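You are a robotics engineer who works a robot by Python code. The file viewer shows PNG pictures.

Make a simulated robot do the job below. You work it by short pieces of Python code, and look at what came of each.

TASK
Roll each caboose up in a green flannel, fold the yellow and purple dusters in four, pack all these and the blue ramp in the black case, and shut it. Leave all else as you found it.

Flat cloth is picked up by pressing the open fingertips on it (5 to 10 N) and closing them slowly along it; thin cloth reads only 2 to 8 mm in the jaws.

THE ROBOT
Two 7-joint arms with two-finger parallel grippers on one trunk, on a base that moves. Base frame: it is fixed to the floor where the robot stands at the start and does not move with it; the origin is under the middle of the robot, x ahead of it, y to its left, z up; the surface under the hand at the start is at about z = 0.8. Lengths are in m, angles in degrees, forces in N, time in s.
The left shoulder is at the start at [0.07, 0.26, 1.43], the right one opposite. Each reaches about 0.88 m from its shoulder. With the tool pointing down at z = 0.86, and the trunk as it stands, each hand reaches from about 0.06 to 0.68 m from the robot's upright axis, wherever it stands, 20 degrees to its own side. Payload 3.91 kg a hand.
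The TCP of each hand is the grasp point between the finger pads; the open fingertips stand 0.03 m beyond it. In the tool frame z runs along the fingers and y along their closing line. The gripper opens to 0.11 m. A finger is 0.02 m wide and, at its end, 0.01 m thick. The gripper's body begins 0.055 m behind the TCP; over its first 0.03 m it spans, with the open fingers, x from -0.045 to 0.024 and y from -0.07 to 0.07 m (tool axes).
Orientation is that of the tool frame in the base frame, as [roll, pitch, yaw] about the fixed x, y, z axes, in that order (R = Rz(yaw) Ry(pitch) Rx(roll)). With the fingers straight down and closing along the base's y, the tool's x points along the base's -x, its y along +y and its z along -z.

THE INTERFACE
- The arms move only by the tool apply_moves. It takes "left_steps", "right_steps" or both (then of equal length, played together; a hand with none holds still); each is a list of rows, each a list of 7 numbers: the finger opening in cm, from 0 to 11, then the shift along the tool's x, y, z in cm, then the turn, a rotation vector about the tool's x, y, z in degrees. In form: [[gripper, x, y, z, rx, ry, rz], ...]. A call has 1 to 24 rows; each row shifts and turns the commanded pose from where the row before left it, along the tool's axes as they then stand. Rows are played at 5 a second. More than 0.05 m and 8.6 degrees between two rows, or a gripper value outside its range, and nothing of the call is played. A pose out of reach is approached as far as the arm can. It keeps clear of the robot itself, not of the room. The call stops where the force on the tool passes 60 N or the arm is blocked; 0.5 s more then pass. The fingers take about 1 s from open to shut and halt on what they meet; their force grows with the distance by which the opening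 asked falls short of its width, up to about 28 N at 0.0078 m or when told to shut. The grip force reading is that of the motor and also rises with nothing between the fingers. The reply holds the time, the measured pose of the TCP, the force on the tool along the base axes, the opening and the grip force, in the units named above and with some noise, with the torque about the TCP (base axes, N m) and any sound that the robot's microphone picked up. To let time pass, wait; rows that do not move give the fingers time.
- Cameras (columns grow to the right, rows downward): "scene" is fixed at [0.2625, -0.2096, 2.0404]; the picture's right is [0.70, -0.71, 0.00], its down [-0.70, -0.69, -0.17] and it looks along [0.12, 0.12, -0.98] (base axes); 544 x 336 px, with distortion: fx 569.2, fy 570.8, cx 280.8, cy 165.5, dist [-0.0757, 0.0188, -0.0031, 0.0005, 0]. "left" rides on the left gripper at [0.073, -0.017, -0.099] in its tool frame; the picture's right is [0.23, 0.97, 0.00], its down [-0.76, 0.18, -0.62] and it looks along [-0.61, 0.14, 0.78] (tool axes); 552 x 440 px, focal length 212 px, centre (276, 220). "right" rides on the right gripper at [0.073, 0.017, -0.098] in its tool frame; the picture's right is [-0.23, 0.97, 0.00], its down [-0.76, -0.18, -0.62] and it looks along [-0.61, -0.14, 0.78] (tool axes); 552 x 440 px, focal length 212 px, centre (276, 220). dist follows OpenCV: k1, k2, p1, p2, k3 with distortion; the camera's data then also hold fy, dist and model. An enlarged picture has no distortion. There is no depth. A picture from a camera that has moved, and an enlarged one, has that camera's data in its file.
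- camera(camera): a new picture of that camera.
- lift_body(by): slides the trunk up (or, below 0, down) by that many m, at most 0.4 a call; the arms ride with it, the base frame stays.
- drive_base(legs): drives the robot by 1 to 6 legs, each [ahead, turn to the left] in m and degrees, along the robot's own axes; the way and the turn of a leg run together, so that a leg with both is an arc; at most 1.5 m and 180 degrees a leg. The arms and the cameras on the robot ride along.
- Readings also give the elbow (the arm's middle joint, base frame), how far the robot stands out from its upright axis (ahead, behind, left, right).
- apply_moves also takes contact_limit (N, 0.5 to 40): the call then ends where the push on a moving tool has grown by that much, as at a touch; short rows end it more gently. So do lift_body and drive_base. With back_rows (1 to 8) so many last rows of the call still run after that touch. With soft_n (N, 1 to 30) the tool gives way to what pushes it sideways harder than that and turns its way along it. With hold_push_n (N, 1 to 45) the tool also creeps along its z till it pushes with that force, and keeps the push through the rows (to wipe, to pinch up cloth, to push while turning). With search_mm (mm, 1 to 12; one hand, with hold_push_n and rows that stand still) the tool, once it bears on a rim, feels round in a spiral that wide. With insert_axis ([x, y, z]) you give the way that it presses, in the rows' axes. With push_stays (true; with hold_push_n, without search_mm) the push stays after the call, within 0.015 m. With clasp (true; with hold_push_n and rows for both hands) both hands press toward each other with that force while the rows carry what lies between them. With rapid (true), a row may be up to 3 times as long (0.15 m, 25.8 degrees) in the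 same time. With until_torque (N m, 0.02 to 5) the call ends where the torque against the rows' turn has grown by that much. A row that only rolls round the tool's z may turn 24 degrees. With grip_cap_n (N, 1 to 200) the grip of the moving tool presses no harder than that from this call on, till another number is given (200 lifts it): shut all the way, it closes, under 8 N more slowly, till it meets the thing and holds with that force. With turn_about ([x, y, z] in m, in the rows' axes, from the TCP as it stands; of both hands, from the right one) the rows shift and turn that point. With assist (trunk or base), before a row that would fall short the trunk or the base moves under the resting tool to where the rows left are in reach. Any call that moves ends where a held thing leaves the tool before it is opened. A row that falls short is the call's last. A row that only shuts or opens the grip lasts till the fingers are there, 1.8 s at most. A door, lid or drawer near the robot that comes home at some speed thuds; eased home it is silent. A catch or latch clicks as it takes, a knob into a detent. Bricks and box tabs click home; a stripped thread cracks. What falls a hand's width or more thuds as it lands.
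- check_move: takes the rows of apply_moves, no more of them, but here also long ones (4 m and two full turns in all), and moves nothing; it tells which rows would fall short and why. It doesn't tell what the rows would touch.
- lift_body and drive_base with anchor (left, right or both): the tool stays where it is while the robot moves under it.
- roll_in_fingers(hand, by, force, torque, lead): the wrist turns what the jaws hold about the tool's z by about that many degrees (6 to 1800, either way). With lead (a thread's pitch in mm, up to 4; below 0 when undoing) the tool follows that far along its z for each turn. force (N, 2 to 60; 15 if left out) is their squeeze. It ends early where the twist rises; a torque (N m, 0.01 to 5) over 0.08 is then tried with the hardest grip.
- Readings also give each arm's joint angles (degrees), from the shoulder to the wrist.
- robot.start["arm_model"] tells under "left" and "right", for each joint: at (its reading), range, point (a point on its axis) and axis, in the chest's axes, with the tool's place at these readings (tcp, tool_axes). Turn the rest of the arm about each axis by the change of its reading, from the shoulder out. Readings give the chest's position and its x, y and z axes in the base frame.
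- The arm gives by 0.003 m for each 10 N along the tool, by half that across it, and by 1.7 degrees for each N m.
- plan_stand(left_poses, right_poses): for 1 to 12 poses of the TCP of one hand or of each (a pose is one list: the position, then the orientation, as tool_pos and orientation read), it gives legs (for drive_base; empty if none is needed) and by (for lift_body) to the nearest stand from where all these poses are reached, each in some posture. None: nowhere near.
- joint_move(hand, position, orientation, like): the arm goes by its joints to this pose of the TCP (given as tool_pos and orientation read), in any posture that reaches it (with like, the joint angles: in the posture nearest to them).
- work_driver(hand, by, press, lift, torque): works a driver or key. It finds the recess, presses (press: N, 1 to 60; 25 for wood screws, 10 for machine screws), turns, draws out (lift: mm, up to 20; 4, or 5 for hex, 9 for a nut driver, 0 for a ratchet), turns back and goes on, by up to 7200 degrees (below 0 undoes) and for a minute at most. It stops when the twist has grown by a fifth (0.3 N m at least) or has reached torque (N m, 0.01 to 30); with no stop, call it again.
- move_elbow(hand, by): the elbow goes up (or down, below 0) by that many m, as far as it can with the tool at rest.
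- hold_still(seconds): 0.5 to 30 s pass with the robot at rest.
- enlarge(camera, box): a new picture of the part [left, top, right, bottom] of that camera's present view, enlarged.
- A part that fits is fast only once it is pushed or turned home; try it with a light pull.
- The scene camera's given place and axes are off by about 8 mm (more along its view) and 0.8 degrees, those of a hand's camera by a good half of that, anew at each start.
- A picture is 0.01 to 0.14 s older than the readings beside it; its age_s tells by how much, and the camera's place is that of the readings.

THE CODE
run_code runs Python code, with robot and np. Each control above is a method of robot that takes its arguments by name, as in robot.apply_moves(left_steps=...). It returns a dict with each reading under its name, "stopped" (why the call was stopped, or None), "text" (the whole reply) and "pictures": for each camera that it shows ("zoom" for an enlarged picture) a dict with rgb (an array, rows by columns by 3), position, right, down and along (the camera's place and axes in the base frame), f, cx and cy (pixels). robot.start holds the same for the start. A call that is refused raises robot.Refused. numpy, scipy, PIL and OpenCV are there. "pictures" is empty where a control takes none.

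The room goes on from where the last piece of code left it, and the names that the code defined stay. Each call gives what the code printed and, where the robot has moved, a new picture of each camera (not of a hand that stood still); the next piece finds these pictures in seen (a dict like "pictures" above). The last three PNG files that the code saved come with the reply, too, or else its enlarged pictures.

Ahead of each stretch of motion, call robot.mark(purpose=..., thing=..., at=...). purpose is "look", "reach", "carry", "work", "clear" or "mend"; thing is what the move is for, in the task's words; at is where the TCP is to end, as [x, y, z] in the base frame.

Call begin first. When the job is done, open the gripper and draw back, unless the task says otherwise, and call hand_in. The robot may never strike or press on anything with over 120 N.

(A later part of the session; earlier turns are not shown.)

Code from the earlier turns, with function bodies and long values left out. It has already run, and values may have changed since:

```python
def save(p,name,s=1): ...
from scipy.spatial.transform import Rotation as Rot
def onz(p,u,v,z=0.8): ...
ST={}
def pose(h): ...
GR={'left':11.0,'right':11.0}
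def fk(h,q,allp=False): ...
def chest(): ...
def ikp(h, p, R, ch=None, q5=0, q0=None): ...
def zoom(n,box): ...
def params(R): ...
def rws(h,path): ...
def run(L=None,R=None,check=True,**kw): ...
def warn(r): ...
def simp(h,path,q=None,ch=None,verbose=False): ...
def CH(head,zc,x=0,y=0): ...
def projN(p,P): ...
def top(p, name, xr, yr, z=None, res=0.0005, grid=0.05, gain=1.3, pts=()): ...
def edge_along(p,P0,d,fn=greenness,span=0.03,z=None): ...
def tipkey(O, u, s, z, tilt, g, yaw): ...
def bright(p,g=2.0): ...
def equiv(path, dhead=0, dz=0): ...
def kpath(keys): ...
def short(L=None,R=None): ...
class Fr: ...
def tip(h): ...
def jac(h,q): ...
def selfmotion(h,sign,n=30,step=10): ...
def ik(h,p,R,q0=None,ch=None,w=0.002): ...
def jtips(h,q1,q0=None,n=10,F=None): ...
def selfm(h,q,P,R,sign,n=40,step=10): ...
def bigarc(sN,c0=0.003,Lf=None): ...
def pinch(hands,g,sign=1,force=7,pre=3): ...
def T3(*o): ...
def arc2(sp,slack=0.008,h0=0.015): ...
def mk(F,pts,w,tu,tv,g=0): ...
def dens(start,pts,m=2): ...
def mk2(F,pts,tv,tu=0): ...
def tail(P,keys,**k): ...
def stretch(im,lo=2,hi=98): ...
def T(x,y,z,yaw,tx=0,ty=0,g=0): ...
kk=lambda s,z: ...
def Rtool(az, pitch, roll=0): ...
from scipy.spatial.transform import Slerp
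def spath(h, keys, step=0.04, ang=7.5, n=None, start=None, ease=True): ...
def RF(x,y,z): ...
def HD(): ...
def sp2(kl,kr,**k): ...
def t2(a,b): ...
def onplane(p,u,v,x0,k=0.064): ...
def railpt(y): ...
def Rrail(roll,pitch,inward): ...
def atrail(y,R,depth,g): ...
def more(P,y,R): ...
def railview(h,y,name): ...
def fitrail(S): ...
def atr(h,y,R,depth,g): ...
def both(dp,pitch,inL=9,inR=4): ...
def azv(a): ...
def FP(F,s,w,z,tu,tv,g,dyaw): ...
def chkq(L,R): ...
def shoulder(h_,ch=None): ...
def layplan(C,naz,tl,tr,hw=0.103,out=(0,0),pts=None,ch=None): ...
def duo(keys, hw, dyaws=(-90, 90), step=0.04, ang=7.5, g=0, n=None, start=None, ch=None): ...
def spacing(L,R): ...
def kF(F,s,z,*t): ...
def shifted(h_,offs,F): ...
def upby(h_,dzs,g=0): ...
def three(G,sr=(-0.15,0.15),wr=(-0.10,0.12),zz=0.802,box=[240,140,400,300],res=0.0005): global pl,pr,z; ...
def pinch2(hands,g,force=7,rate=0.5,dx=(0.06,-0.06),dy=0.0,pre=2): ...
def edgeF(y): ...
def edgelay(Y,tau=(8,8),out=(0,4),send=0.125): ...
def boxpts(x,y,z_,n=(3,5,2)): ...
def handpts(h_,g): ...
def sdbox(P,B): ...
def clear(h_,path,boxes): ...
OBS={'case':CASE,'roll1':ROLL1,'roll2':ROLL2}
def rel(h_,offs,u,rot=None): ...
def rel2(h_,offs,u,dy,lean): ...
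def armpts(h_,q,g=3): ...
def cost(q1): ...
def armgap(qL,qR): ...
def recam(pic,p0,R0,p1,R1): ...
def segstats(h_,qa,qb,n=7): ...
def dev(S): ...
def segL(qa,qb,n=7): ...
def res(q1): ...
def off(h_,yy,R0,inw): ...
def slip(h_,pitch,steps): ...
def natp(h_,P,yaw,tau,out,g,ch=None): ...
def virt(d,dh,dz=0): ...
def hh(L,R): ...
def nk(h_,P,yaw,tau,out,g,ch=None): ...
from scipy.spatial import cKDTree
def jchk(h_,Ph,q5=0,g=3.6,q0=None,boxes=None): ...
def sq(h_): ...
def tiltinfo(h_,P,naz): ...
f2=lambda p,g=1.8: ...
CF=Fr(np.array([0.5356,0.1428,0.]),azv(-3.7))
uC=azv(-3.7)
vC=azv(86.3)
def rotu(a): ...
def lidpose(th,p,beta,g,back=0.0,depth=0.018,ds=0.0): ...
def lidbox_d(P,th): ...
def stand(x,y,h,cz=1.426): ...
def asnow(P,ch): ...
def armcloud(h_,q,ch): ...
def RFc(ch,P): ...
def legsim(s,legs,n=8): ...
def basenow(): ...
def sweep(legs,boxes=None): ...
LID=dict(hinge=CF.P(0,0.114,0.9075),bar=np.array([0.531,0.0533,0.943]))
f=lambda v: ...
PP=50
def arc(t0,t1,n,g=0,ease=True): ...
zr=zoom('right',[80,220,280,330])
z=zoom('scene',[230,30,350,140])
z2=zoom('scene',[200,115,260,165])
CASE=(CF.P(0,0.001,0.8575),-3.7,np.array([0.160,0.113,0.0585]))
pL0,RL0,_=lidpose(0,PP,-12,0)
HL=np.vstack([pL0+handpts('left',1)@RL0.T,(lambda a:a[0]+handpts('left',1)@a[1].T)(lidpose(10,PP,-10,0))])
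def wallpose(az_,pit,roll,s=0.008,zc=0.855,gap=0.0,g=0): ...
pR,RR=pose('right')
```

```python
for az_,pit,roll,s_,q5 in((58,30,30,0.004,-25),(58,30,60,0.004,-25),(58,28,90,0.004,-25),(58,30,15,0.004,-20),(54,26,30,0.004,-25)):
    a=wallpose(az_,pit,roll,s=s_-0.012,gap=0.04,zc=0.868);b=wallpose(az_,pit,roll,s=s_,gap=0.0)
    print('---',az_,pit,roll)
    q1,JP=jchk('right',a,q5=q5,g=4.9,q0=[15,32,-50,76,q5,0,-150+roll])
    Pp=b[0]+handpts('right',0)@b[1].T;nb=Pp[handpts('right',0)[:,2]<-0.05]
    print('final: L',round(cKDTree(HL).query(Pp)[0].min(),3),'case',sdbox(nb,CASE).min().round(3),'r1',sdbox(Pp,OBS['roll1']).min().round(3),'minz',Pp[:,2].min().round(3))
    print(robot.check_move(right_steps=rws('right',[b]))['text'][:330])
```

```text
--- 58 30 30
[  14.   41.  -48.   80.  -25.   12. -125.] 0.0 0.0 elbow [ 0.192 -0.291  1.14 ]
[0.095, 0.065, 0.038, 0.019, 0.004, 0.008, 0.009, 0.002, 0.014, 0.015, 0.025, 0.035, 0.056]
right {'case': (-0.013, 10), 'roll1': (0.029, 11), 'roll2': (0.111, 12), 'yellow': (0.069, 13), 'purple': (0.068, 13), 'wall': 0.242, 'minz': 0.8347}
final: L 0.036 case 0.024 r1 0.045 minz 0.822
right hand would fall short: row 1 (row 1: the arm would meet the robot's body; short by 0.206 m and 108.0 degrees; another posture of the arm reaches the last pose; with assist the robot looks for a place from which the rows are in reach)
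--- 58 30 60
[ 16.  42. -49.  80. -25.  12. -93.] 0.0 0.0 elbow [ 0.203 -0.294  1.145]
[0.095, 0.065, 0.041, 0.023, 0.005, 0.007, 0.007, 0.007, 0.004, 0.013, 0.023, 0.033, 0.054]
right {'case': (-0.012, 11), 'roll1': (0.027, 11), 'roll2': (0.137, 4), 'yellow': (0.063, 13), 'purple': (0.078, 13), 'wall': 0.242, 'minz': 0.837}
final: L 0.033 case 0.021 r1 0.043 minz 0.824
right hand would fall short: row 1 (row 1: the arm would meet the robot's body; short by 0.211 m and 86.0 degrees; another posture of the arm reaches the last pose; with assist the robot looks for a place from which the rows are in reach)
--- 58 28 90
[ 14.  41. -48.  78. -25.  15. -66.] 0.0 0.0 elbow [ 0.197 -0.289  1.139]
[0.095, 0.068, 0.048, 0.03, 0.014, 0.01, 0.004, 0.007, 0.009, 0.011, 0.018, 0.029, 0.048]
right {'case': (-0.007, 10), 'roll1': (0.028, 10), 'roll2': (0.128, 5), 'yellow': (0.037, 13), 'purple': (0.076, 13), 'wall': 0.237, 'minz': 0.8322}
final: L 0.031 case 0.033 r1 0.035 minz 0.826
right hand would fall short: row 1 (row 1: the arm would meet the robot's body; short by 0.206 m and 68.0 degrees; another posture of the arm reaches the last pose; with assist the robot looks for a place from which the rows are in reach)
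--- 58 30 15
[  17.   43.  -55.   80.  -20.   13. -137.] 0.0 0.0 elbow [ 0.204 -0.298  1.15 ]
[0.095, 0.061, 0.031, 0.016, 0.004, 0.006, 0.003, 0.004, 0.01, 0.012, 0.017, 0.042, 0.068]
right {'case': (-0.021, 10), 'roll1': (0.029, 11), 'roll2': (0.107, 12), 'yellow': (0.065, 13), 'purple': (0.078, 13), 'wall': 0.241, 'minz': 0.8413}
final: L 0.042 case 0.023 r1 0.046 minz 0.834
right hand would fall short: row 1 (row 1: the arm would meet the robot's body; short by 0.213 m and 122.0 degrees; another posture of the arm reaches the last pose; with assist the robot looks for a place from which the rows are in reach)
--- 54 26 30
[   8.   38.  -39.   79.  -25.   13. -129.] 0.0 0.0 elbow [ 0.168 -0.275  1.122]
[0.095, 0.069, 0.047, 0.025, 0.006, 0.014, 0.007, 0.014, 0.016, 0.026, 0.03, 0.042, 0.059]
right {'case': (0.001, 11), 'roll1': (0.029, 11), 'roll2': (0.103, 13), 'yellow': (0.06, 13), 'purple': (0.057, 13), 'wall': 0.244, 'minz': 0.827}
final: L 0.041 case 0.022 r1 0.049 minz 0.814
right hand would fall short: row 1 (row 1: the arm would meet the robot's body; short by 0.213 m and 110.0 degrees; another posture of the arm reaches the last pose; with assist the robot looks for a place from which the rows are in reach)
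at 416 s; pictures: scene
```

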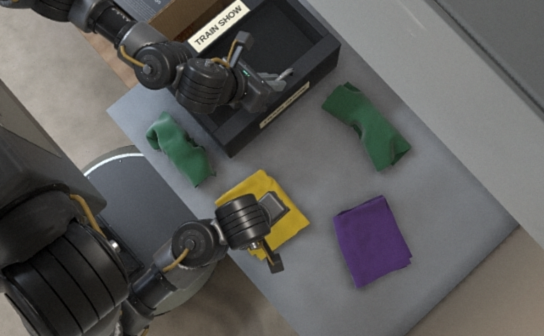

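```python
def tk(P,az_,pit,roll,g):
    R=Rtool(az_,-pit,roll);return (np.array(P)-0.03*R[:,2],R,g)
for az_,pit,roll in((56,28,80),(56,28,45),(52,27,88)):
    a=wallpose(az_,pit,roll,s=0.004,gap=0.014);b=wallpose(az_,pit,roll,s=0.004,gap=0.0)
    P=spath('right',[tk((0.42,-0.145,0.895),-8,48,86,2),tk((0.49,-0.085,0.88),25,33,(86+roll)/2,0),a],step=0.035,ang=8)+[b]
    print('---',az_,pit,roll)
    simp('right',P);clear('right',P[:-1],OBS)
    print('L',[round(min(cKDTree(HL).query(x+handpts('right',g)@B.T)[0]),3) for x,B,g in P][-8:],chkq(None,P)[:260])
```

```text
--- 56 28 80
right 16 rows; err 0.0169 elbow [-0.01 -0.16  1.06] [0.18 0.08 1.07] j5pt y -0.22 j5 -62.0 70.0 j6 -88.0 end q [   6.   15.    2.   68.  -61.   -8. -106.]
right {'case': (0.011, 15), 'roll1': (0.043, 15), 'roll2': (0.143, 13), 'yellow': (0.031, 13), 'purple': (0.066, 11), 'wall': 0.244, 'minz': 0.8218}
L [np.float64(0.056), np.float64(0.047), np.float64(0.039), np.float64(0.033), np.float64(0.033), np.float64(0.03), np.float64(0.032), np.float64(0.03)] right hand would fall short: row 2, 3, 4, 5, 6, 7, 8, 9, 10, 11, 12, 13, 14, 15 (row 2: the arm would meet the robot's body; short by 0.01 m and 4.0 degrees; another posture of the arm reaches the last pose; with assist the robot looks for a place from which t
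--- 56 28 45
right 19 rows; err 0.0031 elbow [-0.01 -0.18  1.06] [0.18 0.03 1.07] j5pt y -0.22 j5 -57.0 68.0 j6 -88.0 end q [   6.   18.   -6.   71.  -56.   -5. -136.]
right {'case': (0.011, 18), 'roll1': (0.04, 18), 'roll2': (0.128, 18), 'yellow': (0.037, 14), 'purple': (0.069, 12), 'wall': 0.243, 'minz': 0.8247}
L [np.float64(0.049), np.float64(0.047), np.float64(0.044), np.float64(0.044), np.float64(0.042), np.float64(0.039), np.float64(0.039), np.float64(0.03)] right hand would fall short: row 2, 3, 4, 5, 6, 7, 8, 9, 10, 11, 12, 13, 14, 15, 16, 17, 18 (row 2: the arm can't take that pose from this posture; short by 0.011 m and 4.0 degrees; another posture of the arm reaches the last pose; with assist the robot looks 
--- 52 27 88
right 15 rows; err 0.0164 elbow [-0.01 -0.15  1.06] [0.16 0.08 1.07] j5pt y -0.21 j5 -60.0 70.0 j6 -88.0 end q [  4.  12.   5.  70. -59. -10. -99.]
right {'case': (0.011, 14), 'roll1': (0.045, 14), 'roll2': (0.133, 13), 'yellow': (0.027, 13), 'purple': (0.069, 11), 'wall': 0.244, 'minz': 0.8231}
L [np.float64(0.068), np.float64(0.057), np.float64(0.048), np.float64(0.037), np.float64(0.032), np.float64(0.028), np.float64(0.03), np.float64(0.028)] right hand would fall short: row 2, 3, 4, 5, 6, 7, 8, 9, 10, 11, 12, 13, 14 (row 2: the arm would meet the robot's body; short by 0.01 m and 4.0 degrees; another posture of the arm reaches the last pose; with assist the robot looks for a place from which the r
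at 416 s; pictures: scene
```

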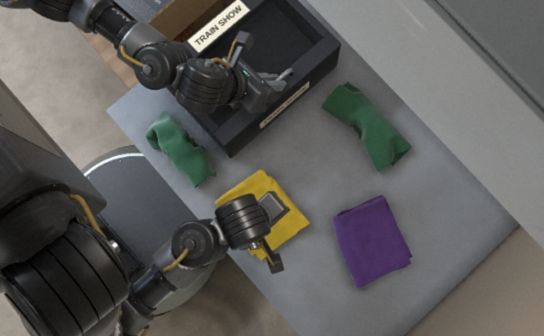

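```python
from scipy.interpolate import CubicSpline,PchipInterpolator
def jrows(h_,qs,gs,step=0.035,ang=7.8,q0=None,start=None,n=None):
    c,C=chest();qs=np.array([ST[h_+'_joint angles'] if q0 is None else q0]+list(qs),float);gs=np.array([GR[h_] if start is None else start[2]]+list(gs),float)
    p0,R0=pose(h_) if start is None else start[:2]
    d=np.r_[0,np.cumsum(np.linalg.norm(np.diff(qs,axis=0),axis=1))];f=CubicSpline(d,qs,bc_type='natural') if len(qs)>2 else (lambda t:qs[0]+(qs[1]-qs[0])*t/d[-1])
    def at(t):
        a,B=fk(h_,f(t));return C@a+c,C@B
    tt=np.linspace(0,d[-1],150);A=[at(t) for t in tt]
    cc=np.r_[0,np.cumsum([max(np.linalg.norm(a[0]-b[0])/step,np.degrees(Rot.from_matrix(a[1].T@b[1]).magnitude())/ang)+1e-6 for a,b in zip(A[:-1],A[1:])])]
    n=n or int(np.ceil(cc[-1]+1));w=np.ones(n);w[0]=.55;w[-1]=.45;ts=np.interp(np.cumsum(w)/w.sum()*cc[-1],cc,tt)
    dp=p0-A[0][0];dr=Rot.from_matrix(A[0][1].T@R0).as_rotvec();out=[]
    for t in ts:
        a,B=at(t);b=max(0,1-t/d[1]);out.append((a+b*dp,B@Rot.from_rotvec(b*dr).as_matrix(),float(np.interp(t,d,gs))))
    return out
for az_,pit,roll,q5f in((56,28,80,-35),(56,28,55,-35)):
    a=wallpose(az_,pit,roll,s=0.004,gap=0.014);b=wallpose(az_,pit,roll,s=0.004,gap=0.0)
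    m1=tk((0.425,-0.165,0.895),-16,52,85,0);m2=tk((0.50,-0.085,0.88),28,33,(85+roll)/2,0)
    qa=ikp('right',m1[0],m1[1],q5=12,q0=[-15,3,0,105,12,-50,-100])[0];qb=ikp('right',m2[0],m2[1],q5=-18,q0=[0,15,-20,90,-18,-20,-90])[0];qf=ikp('right',a[0],a[1],q5=q5f,q0=[10,32,-35,76,q5f,0,-80])[0]
    print('---',qa.round(),qb.round(),qf.round())
    P=jrows('right',[qa,qb,qf],[2,0,0])+[b]
    simp('right',P);clear('right',P[:-1],OBS)
    print('L',[round(float(min(cKDTree(HL).query(x+handpts('right',g)@B.T)[0])),3) for x,B,g in P][-8:],chkq(None,P)[:260])
```

```text
--- [-23.  26. -13. 118.  12. -59. -65.] [-12.  35. -16.  99. -18. -12. -71.] [ 11.  32. -33.  74. -35.   9. -85.]
right 17 rows; err 0.0 elbow [-0.02 -0.24  1.07] [ 0.18 -0.09  1.1 ] j5pt y -0.21 j5 -41.0 22.0 j6 -90.0 end q [  9.  27. -26.  73. -41.   5. -90.]
right {'case': (0.011, 16), 'roll1': (0.043, 16), 'roll2': (0.14, 14), 'yellow': (0.028, 14), 'purple': (0.064, 12), 'wall': 0.236, 'minz': 0.8218}
L [0.065, 0.055, 0.044, 0.035, 0.034, 0.031, 0.032, 0.03] every row is in reach
--- [-23.  26. -13. 118.  12. -59. -65.] [-12.  35. -16.  99. -18. -12. -84.] [  11.   32.  -33.   75.  -35.    9. -109.]
right 19 rows; err 0.0 elbow [-0.02 -0.25  1.07] [ 0.19 -0.09  1.1 ] j5pt y -0.21 j5 -37.0 23.0 j6 -90.0 end q [  10.   30.  -31.   75.  -37.    6. -111.]
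right {'case': (0.011, 18), 'roll1': (0.039, 18), 'roll2': (0.138, 17), 'yellow': (0.034, 15), 'purple': (0.067, 13), 'wall': 0.235, 'minz': 0.821}
L [0.049, 0.045, 0.043, 0.041, 0.042, 0.04, 0.042, 0.033] every row is in reach
at 416 s; pictures: scene
```

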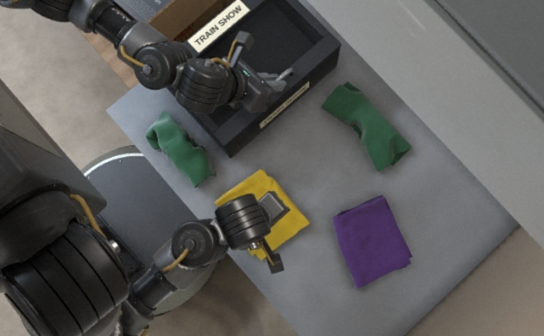

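```python
az_,pit,roll,q5f=56,28,70,-35
a=wallpose(az_,pit,roll,s=0.004,gap=0.012)
m1=tk((0.425,-0.165,0.895),-16,52,85,0);m2=tk((0.50,-0.085,0.88),28,33,(85+roll)/2,0)
qa=ikp('right',m1[0],m1[1],q5=12,q0=[-15,3,0,105,12,-50,-100])[0];qb=ikp('right',m2[0],m2[1],q5=-18,q0=[0,15,-20,90,-18,-20,-90])[0];qf=ikp('right',a[0],a[1],q5=q5f,q0=[10,32,-35,76,q5f,0,-80])[0]
P=jrows('right',[qa,qb,qf],[2,0,0]);clear('right',P,OBS)
Lb=spath('left',[lidpose(0,PP,-12,0)],n=6);Lb+=[Lb[-1]]*(len(P)-6)
robot.mark(purpose='reach',thing='black case',at=a[0].tolist())
r=run(Lb,P)
zr=zoom('right',[140,60,420,280]);save(bright(zr,2.0),'r.png',1.4)
z=zoom('scene',[220,40,380,200]);save(bright(z,1.8),'s.png',1.5)
```

```text
right {'case': (0.009, 17), 'roll1': (0.041, 17), 'roll2': (0.142, 15), 'yellow': (0.031, 15), 'purple': (0.065, 13), 'wall': 0.235, 'minz': 0.8198}
left 17 rows; err 0.0 elbow [0.35 0.4  1.12] [0.35 0.41 1.13] j5pt y 0.17 j5 12.0 12.0 j6 -75.0 end q [ 37.  -4. -87.  81.  12. -75. -98.]
right 17 rows; err 0.0 elbow [-0.02 -0.24  1.07] [ 0.19 -0.09  1.1 ] j5pt y -0.21 j5 -40.0 23.0 j6 -90.0 end q [  9.  29. -28.  73. -40.   7. -98.]
check: every row is in reach
  !! stops so far: 1
left [0.5167, 0.0543, 0.9598] [163.4, -38.8, 6.8] F [0.9, -2.5, -7.6] w 0.0096 gf 28.0 el [0.349, 0.401, 1.127] q [36.9, -4.1, -87.2, 81.6, 11.7, -74.1, -98.0]
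right [0.5246, -0.007, 0.8664] [-119.6, -17.4, -24.5] F [0.1, -0.4, 0.5] w 0.0 gf 22.6 el [0.18, -0.223, 1.094] q [8.3, 28.0, -23.9, 73.7, -42.2, 5.1, -99.6]
t 420.2 base [0.0486, 0.209, -2.1] chest [0.0474, 0.2067, 1.4263] out [0.52, 0.28, 0.32, 0.5]
at 420 s; pictures: scene, right, left, r.png, s.png
```

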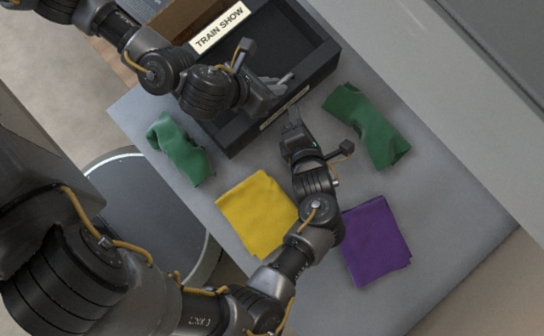

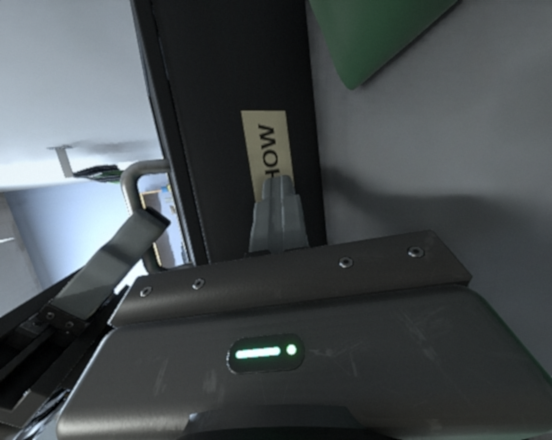

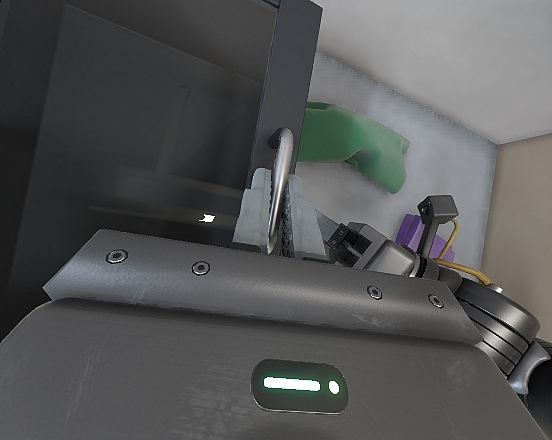

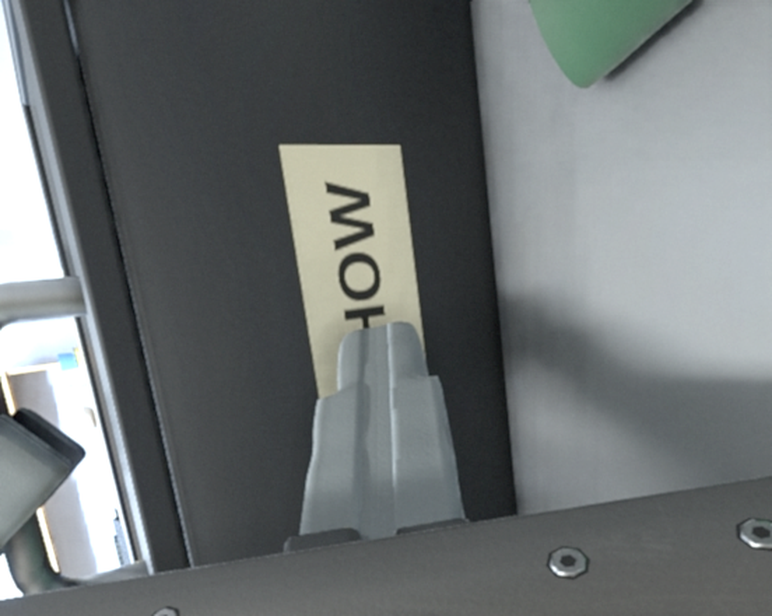

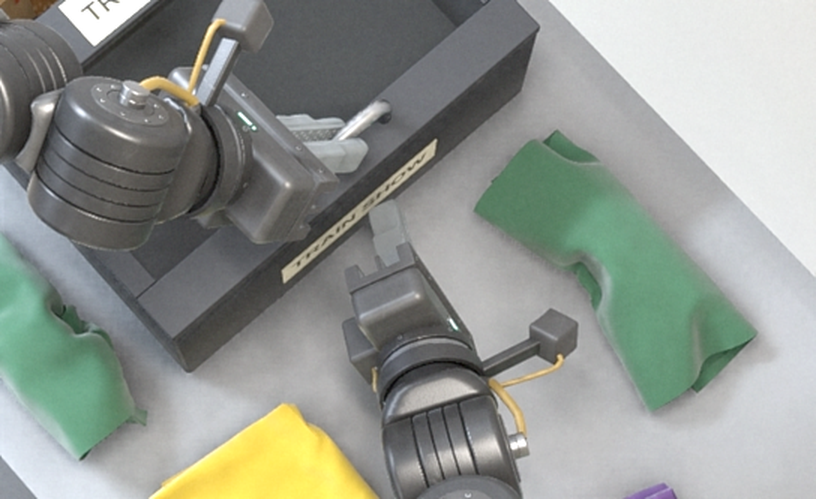

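```python
p,R_=pose('right');Pw=[(p+d*vC+[0,0,-0.12*d],R_,0) for d in(0.006,0.010,0.013,0.016,0.019,0.022)]
robot.mark(purpose='work',thing='black case',at=Pw[-1][0].tolist())
r=run(R=Pw,contact_limit=14)
print([l for l in r['text'].split('\n') if 'sound' in l or 'moment' in l or 'hear' in l]);print(CF.loc(tip('right')))
```

```text
right 6 rows; err 0.0 elbow [ 0.18 -0.22  1.09] [ 0.18 -0.21  1.09] j5pt y -0.19 j5 -42.0 -41.0 j6 3.0 end q [   8.   26.  -25.   74.  -41.    3. -100.]
check: every row is in reach
  !! stops so far: 1
  !! stopped in row 5 (right hand): the force on the tool changed by as much as was asked; the commanded pose now lies on the row's line, as far along as the tool got
STOPPED: stopped in row 5 (right hand): the force on the tool changed by as much as was asked; the commanded pose now lies on the row's line, as far along as the tool got
left [0.5167, 0.0574, 0.959] [163.9, -38.9, 6.7] F [1.5, 1.3, -0.8] w 0.0096 gf 28.3 el [0.349, 0.4021, 1.127] q [36.9, -3.9, -87.3, 81.7, 11.7, -74.3, -97.9]
right [0.5248, 0.0006, 0.8657] [-119.6, -17.4, -24.5] F [-0.4, -1.6, 1.2] w 0.0 gf 21.8 el [0.181, -0.22, 1.092] q [8.4, 27.4, -24.5, 73.7, -41.6, 4.6, -99.6]
t 421.7 base [0.0486, 0.209, -2.1] chest [0.0465, 0.2071, 1.4263] out [0.52, 0.28, 0.32, 0.5]
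['left_moment: [-0.02, 0.42, -0.18]', 'right_moment: [-0.04, 0.05, 0.04]']
[ 0.0118 -0.1198  0.8516]
at 422 s; pictures: scene, right, left
```

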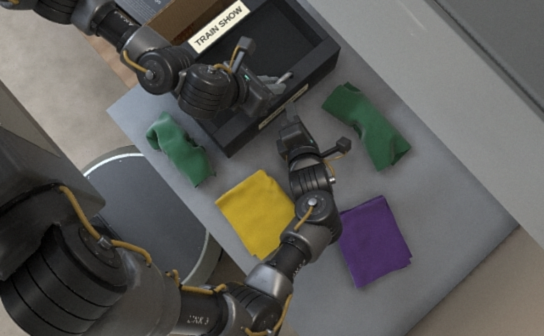

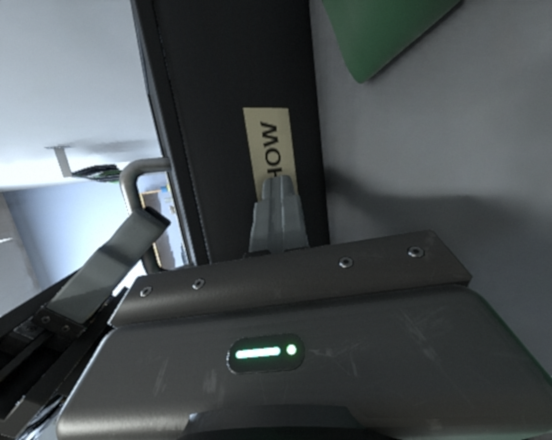

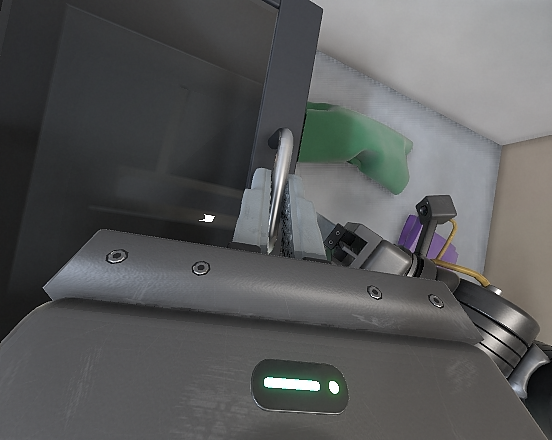

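```python
p,R_=pose('right');Pw=[(p+d*vC+[0,0,-0.15*d],R_,0) for d in(0.005,0.009)]
r=run(R=Pw,check=False)
FN=-np.array(r['right_contact_force'])@vC;print('push',FN)
if FN>8:
    P=[lidpose(t,PP,-12+0.0*t,0) for t in(1,2,3,4,5,6,7)]
    robot.mark(purpose='work',thing='black case',at=lidpose(100,PP,9,0)[0].tolist())
    r=run(L=P,contact_limit=24);print([l for l in r['text'].split('\n') if 'sound' in l or 'moment' in l or 'hear' in l or 'click' in l])
    zr=zoom('right',[100,60,380,280]);save(bright(zr,2.0),'r.png',1.4)
```

```text
!! stops so far: 1
left [0.5167, 0.0573, 0.9591] [164.2, -38.9, 6.5] F [0.7, 5.4, -1.5] w 0.0096 gf 27.6 el [0.349, 0.4021, 1.127] q [36.9, -3.8, -87.1, 81.7, 11.6, -74.6, -98.0]
right [0.5246, 0.0006, 0.8654] [-119.6, -17.8, -24.7] F [-2.7, -15.3, 5.7] w 0.0 gf 22.0 el [0.18, -0.219, 1.092] q [8.3, 27.3, -24.6, 73.9, -41.1, 4.4, -99.8]
t 422.6 base [0.0485, 0.209, -2.2] chest [0.0457, 0.2059, 1.4263] out [0.52, 0.28, 0.32, 0.5]
push 15.442346191847326
left 7 rows; err 0.0 elbow [0.35 0.4  1.12] [0.35 0.42 1.13] j5pt y 0.17 j5 11.0 12.0 j6 -74.0 end q [ 36.  -0. -84.  89.  12. -72. -97.]
check: every row is in reach
  !! stops so far: 1
left [0.5188, 0.0673, 0.98] [156.0, -37.3, 11.7] F [2.5, 7.8, -4.3] w 0.0096 gf 28.8 el [0.347, 0.427, 1.122] q [35.8, -0.1, -83.8, 88.5, 11.2, -72.3, -97.0]
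right [0.5263, 0.0042, 0.8653] [-119.4, -17.8, -24.7] F [-0.1, -9.6, 3.9] w 0.0 gf 21.7 el [0.181, -0.217, 1.091] q [8.4, 27.0, -24.7, 73.7, -40.9, 4.5, -100.0]
t 424.4 base [0.0486, 0.209, -2.1] chest [0.0468, 0.2075, 1.4263] out [0.52, 0.28, 0.32, 0.5]
['left_moment: [0.08, 0.48, 0.0]', 'right_moment: [-0.01, 0.0, -0.09]']
at 424 s; pictures: scene, right, left, r.png
```

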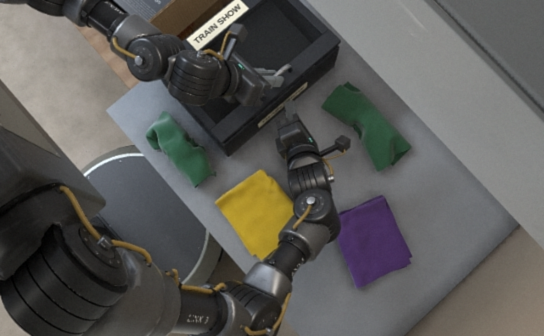

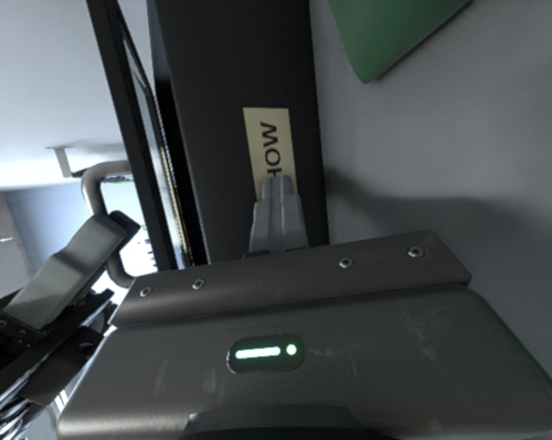

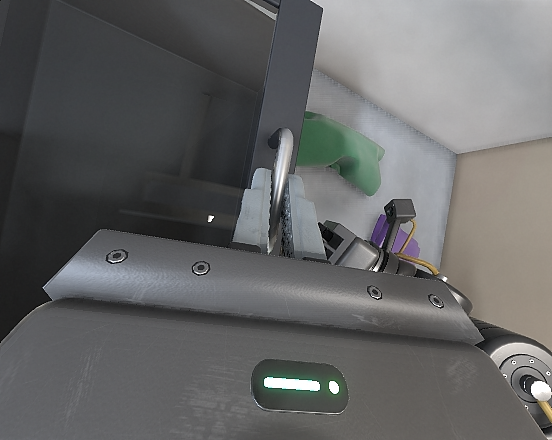

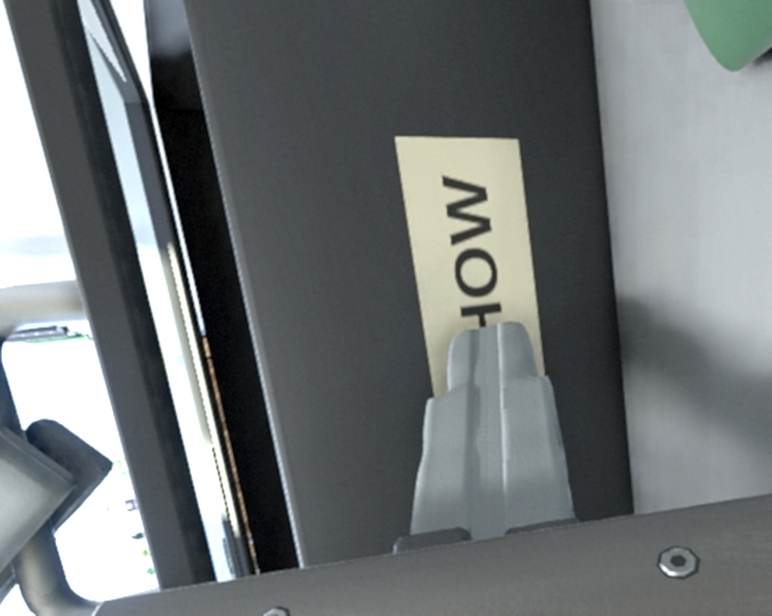

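```python
z=zoom('scene',[230,30,350,140]);z2=zoom('scene',[200,115,260,165])
save(bright(z,2.2),'c1.png',1.8);save(bright(z2,2.2),'c2.png',1.5)
p,R_=pose('left');b=p+0.018*R_[:,2];print(b,CF.loc(b),'old bar',CF.loc(LID['bar']),'hinge',CF.loc(LID['hinge']))
d=b-LID['hinge'];d0=LID['bar']-LID['hinge'];print('r',np.hypot(d@vC,d[2]),np.hypot(d0@vC,d0[2]),'ang',np.degrees(np.arctan2(d[2],-d@vC)),np.degrees(np.arctan2(d0[2],-d0@vC)))
```

```text
[0.53   0.0622 0.9669] [-0.0003 -0.0808  0.9669] old bar [-0.0012 -0.0907  0.9447] hinge [0.     0.114  0.9075]
r 0.20369801970659557 0.208054813282134 ang 16.959955928045307 10.297169127051658
at 424 s; pictures: c1.png, c2.png
```

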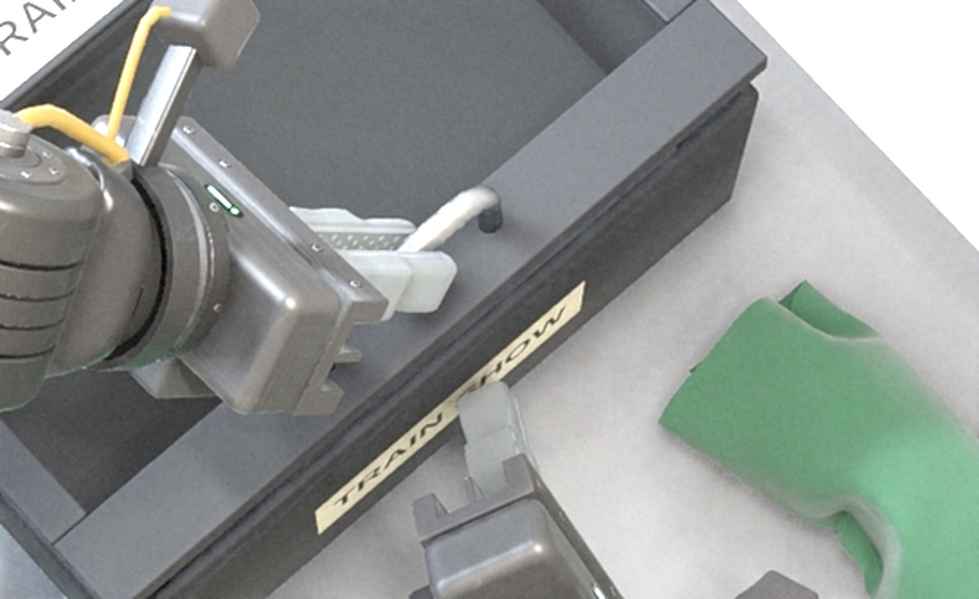

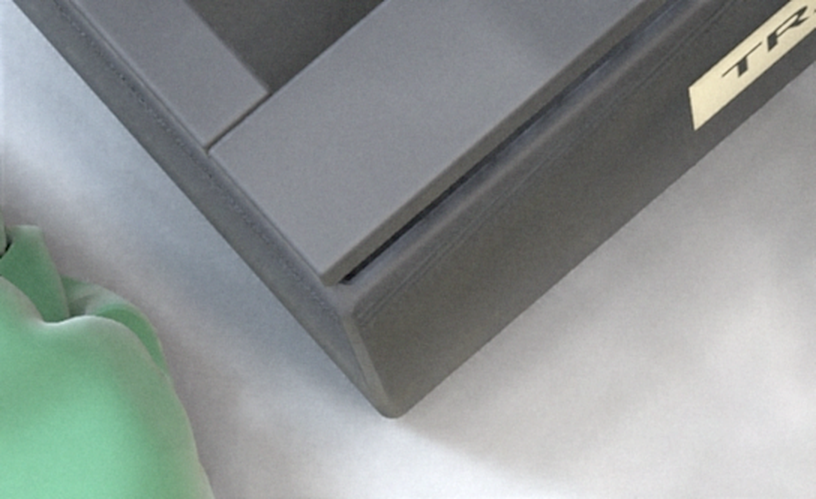

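```python
fr=onz(z,731/1.8,200/1.8,0.799);fl=onz(z2,396/1.5,417/1.5,0.799);print(fr,fl,np.degrees(np.arctan2(*(fr-fl)[1::-1])),CF.loc(fr),CF.loc(fl))
print('rim',CF.loc(onz(z2,345/1.5,303/1.5,0.907)),CF.loc(onz(z,757/1.8,92/1.8,0.907)))
sh=0.0043*vC
LID=dict(hinge=LID['hinge']+sh,bar=LID['bar']+sh+0.0009*uC)
d=b-LID['hinge'];d0=LID['bar']-LID['hinge'];th0=np.degrees(np.arctan2(d[2],-d@vC)-np.arctan2(d0[2],-d0@vC));print(th0,np.hypot(d@vC,d[2]),np.hypot(d0@vC,d0[2]))
bet=lambda t:-12+20*max(0,t-th0)/(100-th0)
def arc2(t0,t1,n,g=0,e0=True,e1=True):
    w=np.ones(n)
    if e0:w[0]=.4;w[1]=.8
    if e1:w[-1]=.5
    return [lidpose(t,PP,bet(t),g) for t in t0+(t1-t0)*np.cumsum(w)/w.sum()]
print((lidpose(th0,PP,-12,0)[0]-p).round(4))
# right hand: off the wall, back to upright above the yellow packet
YEL=Fr(np.array([0.335,-0.091,0.]),azv(-5.5))
m2=tk((0.50,-0.085,0.88),28,33,77,0);m1=tk((0.42,-0.15,0.895),-10,55,85,4);m0=natp('right',YEL.P(0.005,-0.012,0.885),84.5,10,0,7.5)
qb=ikp('right',m2[0],m2[1],q5=-18,q0=[0,15,-20,90,-18,-20,-90])[0];qa=ikp('right',m1[0],m1[1],q5=2,q0=[-15,3,0,105,2,-50,-100])[0];q_=ikp('right',m0[0],m0[1],q5=3,q0=[-20,3,0,125,3,-90,-100])[0]
print(qb.round(),qa.round(),q_.round())
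Rr=jrows('right',[qb,qa,q_],[0,4,7.5]);n=len(Rr)
Ll=[lidpose(th0,PP,-12,0)]*2+arc2(th0,88,n-2)
simp('left',Ll);simp('right',Rr);clear('right',Rr,OBS);print(chkq(Ll,Rr));print(hh(Ll,Rr))
```

```text
[0.6865 0.0251 0.799 ] [0.3722 0.0453 0.799 ] -3.678756436519759 [ 0.1582 -0.1077  0.799 ] [-0.1568 -0.1078  0.799 ]
rim [-0.1564 -0.1057  0.907 ] [ 0.1601 -0.1047  0.907 ]
6.316960065775336 0.2078147932555109 0.20805481328213402
[-0.     -0.0003  0.0001]
[-12.  35. -16.  98. -18. -12. -76.] [-19.  38. -21. 119.   2. -60. -47.] [-22.  -3.   8. 125.   3. -93. -97.]
left 16 rows; err 0.0 elbow [0.22 0.43 1.1 ] [0.35 0.69 1.13] j5pt y 0.2 j5 -17.0 11.0 j6 -73.0 end q [ 12.  40. -41. 117. -10.  -7. -57.]
right 16 rows; err 0.0 elbow [-0.01 -0.23  1.06] [ 0.16 -0.05  1.1 ] j5pt y -0.21 j5 -39.0 9.0 j6 -93.0 end q [-22.  -0.   5. 125.   9. -93. -99.]
right {'case': (0.01, 1), 'roll1': (0.045, 1), 'roll2': (0.132, 16), 'yellow': (0.031, 3), 'purple': (0.064, 4), 'wall': 0.236, 'minz': 0.8213}
every row is in reach
[0.064 0.067 0.08  0.103 0.134 0.164 0.194 0.224 0.25  0.278 0.302 0.324
 0.33  0.348 0.368 0.378]
at 424 s; pictures: scene
```

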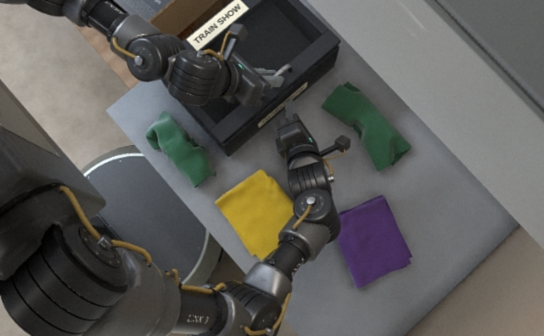

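```python
Ll=[lidpose(th0,PP,-12,0)]*2+arc2(th0,82,n-2)
robot.mark(purpose='work',thing='black case',at=lidpose(100,PP,8,0)[0].tolist())
r=run(Ll,Rr);print([l for l in r['text'].split('\n') if 'sound' in l or 'moment' in l])
def lidang():
    p,R_=pose('left');d=p+0.018*R_[:,2]-LID['hinge'];d0=LID['bar']-LID['hinge'];return np.degrees(np.arctan2(d[2],-d@vC)-np.arctan2(d0[2],-d0@vC)),np.hypot(d@vC,d[2])
print(lidang())
z2=zoom('scene',[200,115,260,165]);save(bright(z2,2.2),'c2.png',1.5)
```

```text
left 16 rows; err 0.0 elbow [0.23 0.43 1.09] [0.35 0.68 1.13] j5pt y 0.2 j5 -17.0 11.0 j6 -73.0 end q [ 14.  38. -43. 119. -12. -15. -59.]
right 16 rows; err 0.0 elbow [-0.01 -0.23  1.06] [ 0.16 -0.05  1.1 ] j5pt y -0.21 j5 -39.0 9.0 j6 -93.0 end q [-22.  -0.   5. 125.   9. -93. -99.]
check: every row is in reach
  !! stops so far: 1
left [0.5317, 0.2817, 1.1195] [99.0, -7.8, 35.2] F [-1.8, 0.1, -3.4] w 0.0096 gf 28.0 el [0.217, 0.663, 1.116] q [11.2, 34.7, -36.8, 118.8, -17.7, -14.9, -60.0]
right [0.3341, -0.0995, 0.9143] [-170.4, -1.2, -95.1] F [0.0, 0.0, 0.5] w 0.0756 gf 0.0 el [-0.003, -0.077, 1.064] q [-21.6, 4.0, -1.4, 124.3, 17.4, -93.3, -101.0]
t 429.0 base [0.0485, 0.209, -2.1] chest [0.0462, 0.2078, 1.4266] out [0.51, 0.28, 0.54, 0.39]
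['left_moment: [0.04, 0.19, -0.28]', 'right_moment: [0.01, 0.02, -0.02]']
(np.float64(81.47223489681895), np.float64(0.20931003291024788))
at 429 s; pictures: scene, right, left, c2.png
```

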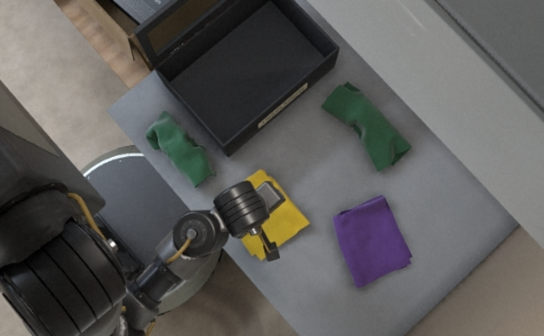

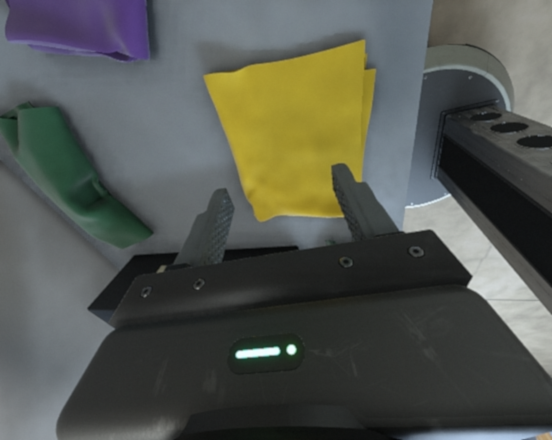

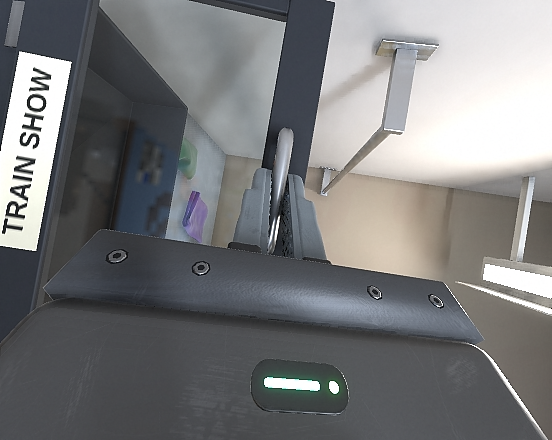

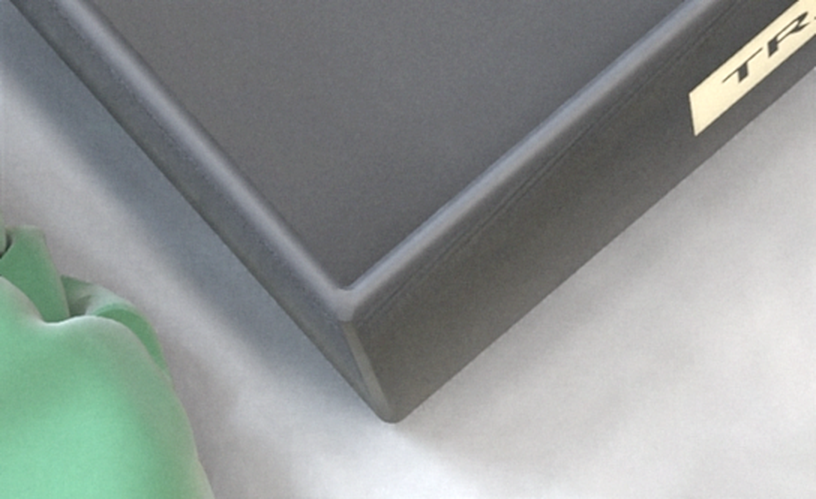

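```python
t0=lidang()[0];b0=bet(82)
P=[lidpose(t,PP,b0,0) for t in np.arange(t0+3,t0+31,3)]
r=run(L=P,contact_limit=4);print([l for l in r['text'].split('\n') if 'sound' in l or 'moment' in l]);print(lidang())
```

```text
left 10 rows; err 0.0 elbow [0.16 0.67 1.11] [0.21 0.68 1.12] j5pt y 0.51 j5 -17.0 -10.0 j6 -12.0 end q [  0.  36. -27.  99. -10.  30. -48.]
check: every row is in reach
  !! stops so far: 1
  !! stopped in row 2 (left hand): the force on the tool changed by as much as was asked; the commanded pose now lies on the row's line, as far along as the tool got
STOPPED: stopped in row 2 (left hand): the force on the tool changed by as much as was asked; the commanded pose now lies on the row's line, as far along as the tool got
left [0.532, 0.2892, 1.1185] [97.2, -6.5, 35.9] F [-2.0, 1.2, 0.4] w 0.0096 gf 28.3 el [0.21, 0.665, 1.115] q [9.8, 35.0, -35.9, 118.0, -16.3, -11.9, -59.8]
right [0.3338, -0.0994, 0.9144] [-170.4, -1.2, -95.2] F [0.0, 0.0, 0.6] w 0.0756 gf 0.0 el [-0.003, -0.077, 1.064] q [-21.6, 4.0, -1.4, 124.3, 17.4, -93.2, -100.9]
t 430.2 base [0.0485, 0.209, -2.1] chest [0.0457, 0.2078, 1.4266] out [0.51, 0.28, 0.54, 0.39]
['left_moment: [0.06, 0.19, -0.13]', 'right_moment: [0.02, 0.01, -0.02]']
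(np.float64(83.53007883755977), np.float64(0.20922510960861004))
at 430 s; pictures: scene, left
```

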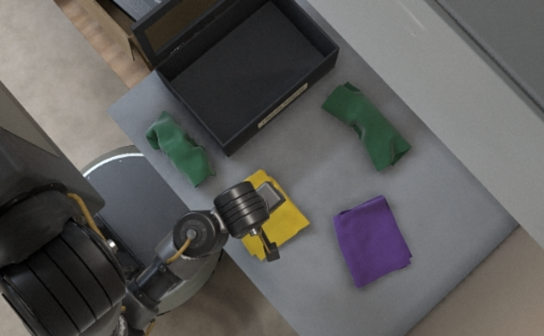

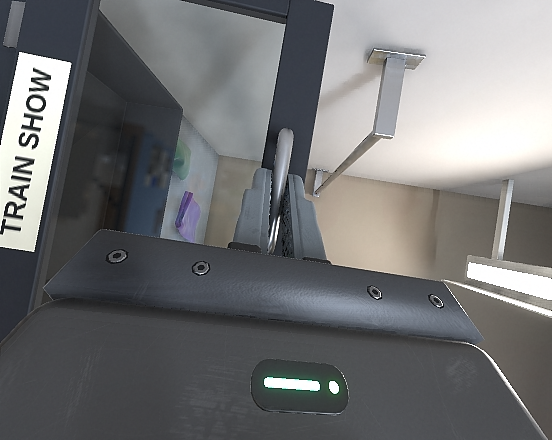

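```python
zA=zoom('right',[80,220,330,330]);t0=lidang()[0]
P=[lidpose(t,PP,b0,0) for t in np.linspace(t0,95,5)[1:]]
r=run(L=P,contact_limit=8);print([l for l in r['text'].split('\n') if 'sound' in l or 'moment' in l]);print(lidang())
zB=zoom('right',[80,220,330,330]);save(np.vstack([bright(zA,2)[:330],bright(zB,2)[:330]]),'r.png',1.3)
z2=zoom('scene',[200,115,260,165]);save(bright(z2,2.2),'c2.png',1.5)
```

```text
left 4 rows; err 0.0 elbow [0.18 0.67 1.12] [0.2  0.68 1.12] j5pt y 0.52 j5 -16.0 -13.0 j6 -9.0 end q [  5.  37. -32. 112. -13.   5. -55.]
check: every row is in reach
  !! stops so far: 1
left [0.5347, 0.3304, 1.1086] [88.8, 0.7, 36.4] F [-4.4, 2.4, 4.0] w 0.0096 gf 28.1 el [0.184, 0.679, 1.119] q [4.9, 37.1, -31.9, 111.9, -12.8, 5.4, -55.4]
right [0.3332, -0.0992, 0.9148] [-170.3, -1.2, -95.2] F [-0.3, -0.2, 0.8] w 0.0756 gf 0.2 el [-0.003, -0.077, 1.064] q [-21.6, 4.0, -1.4, 124.3, 17.4, -93.3, -101.0]
t 432.3 base [0.0485, 0.209, -2.1] chest [0.0447, 0.2082, 1.4266] out [0.51, 0.28, 0.56, 0.39]
['left_moment: [0.03, -0.04, -0.37]', 'right_moment: [0.04, -0.02, -0.02]']
(np.float64(94.99500949292093), np.float64(0.2088723902320377))
at 432 s; pictures: scene, left, r.png, c2.png
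```

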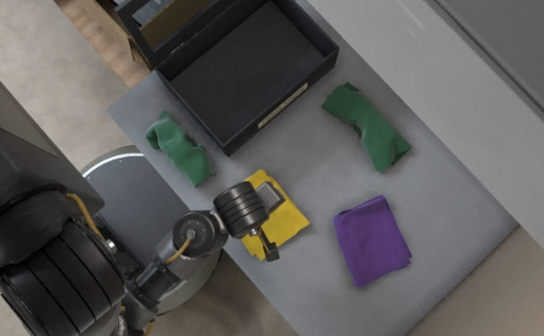

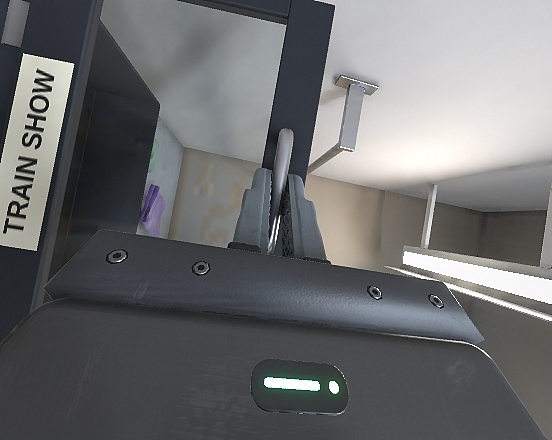

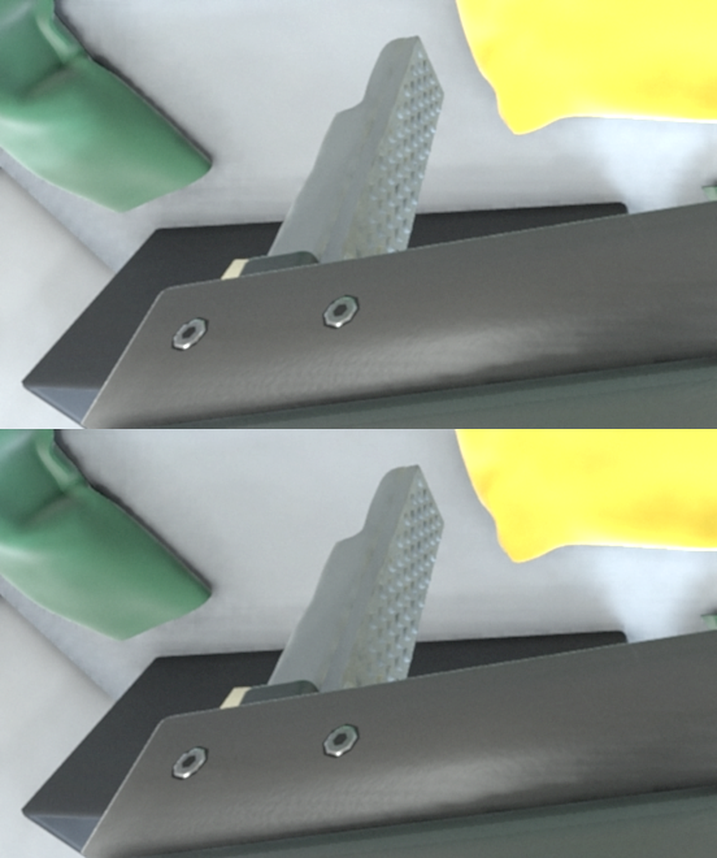

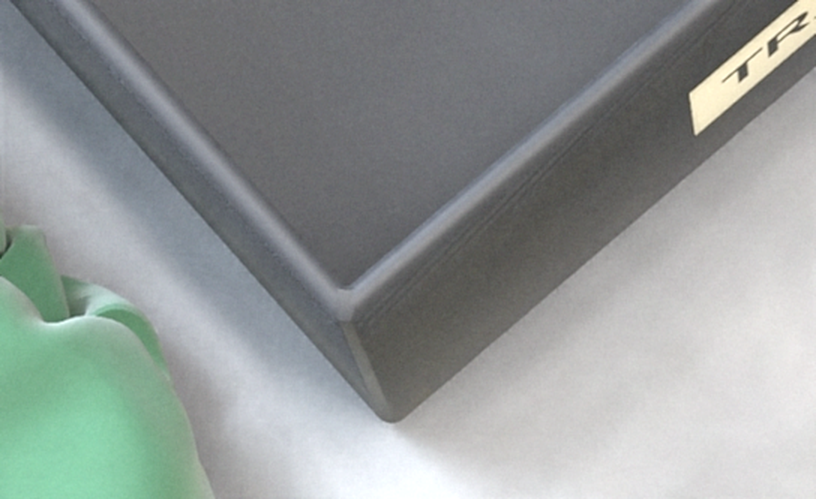

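```python
t0=lidang()[0]
P=[(a+0.001*(i+1)/4*np.array([-0.5,0,1.]),B,g) for i,(a,B,g) in enumerate([lidpose(t,PP,b0,0) for t in np.linspace(t0,104,5)[1:]])]
r=run(L=P,contact_limit=5);print([l for l in r['text'].split('\n') if 'sound' in l or 'moment' in l]);print(lidang())
zB=zoom('right',[80,220,330,330]);save(np.vstack([bright(zA,2)[:330],bright(zB,2)[:330]]),'r.png',1.3)
z2=zoom('scene',[200,115,260,165]);save(bright(z2,2.2),'c2.png',1.5)
```

```text
left 4 rows; err 0.0 elbow [0.17 0.68 1.12] [0.18 0.68 1.12] j5pt y 0.55 j5 -13.0 -11.0 j6 8.0 end q [  2.  37. -29. 105. -11.  18. -52.]
check: every row is in reach
  !! stops so far: 1
  !! stopped in row 3 (left hand): the force on the tool changed by as much as was asked; the commanded pose now lies on the row's line, as far along as the tool got
STOPPED: stopped in row 3 (left hand): the force on the tool changed by as much as was asked; the commanded pose now lies on the row's line, as far along as the tool got
left [0.5357, 0.344, 1.1032] [85.7, 3.3, 36.3] F [-4.4, 2.0, 1.0] w 0.0096 gf 28.6 el [0.176, 0.68, 1.118] q [3.4, 37.2, -30.7, 109.1, -11.7, 11.5, -53.8]
right [0.3334, -0.0993, 0.9146] [-170.3, -1.2, -95.2] F [-0.1, -0.3, 0.8] w 0.0756 gf 0.0 el [-0.003, -0.077, 1.064] q [-21.6, 4.1, -1.4, 124.3, 17.4, -93.3, -100.9]
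t 433.9 base [0.0485, 0.209, -2.1] chest [0.0451, 0.208, 1.4266] out [0.51, 0.28, 0.56, 0.39]
['left_moment: [-0.04, -0.01, -0.24]', 'right_moment: [0.04, 0.0, 0.0]']
(np.float64(98.94635191812654), np.float64(0.2087087078438827))
at 434 s; pictures: scene, left, r.png, c2.png
```

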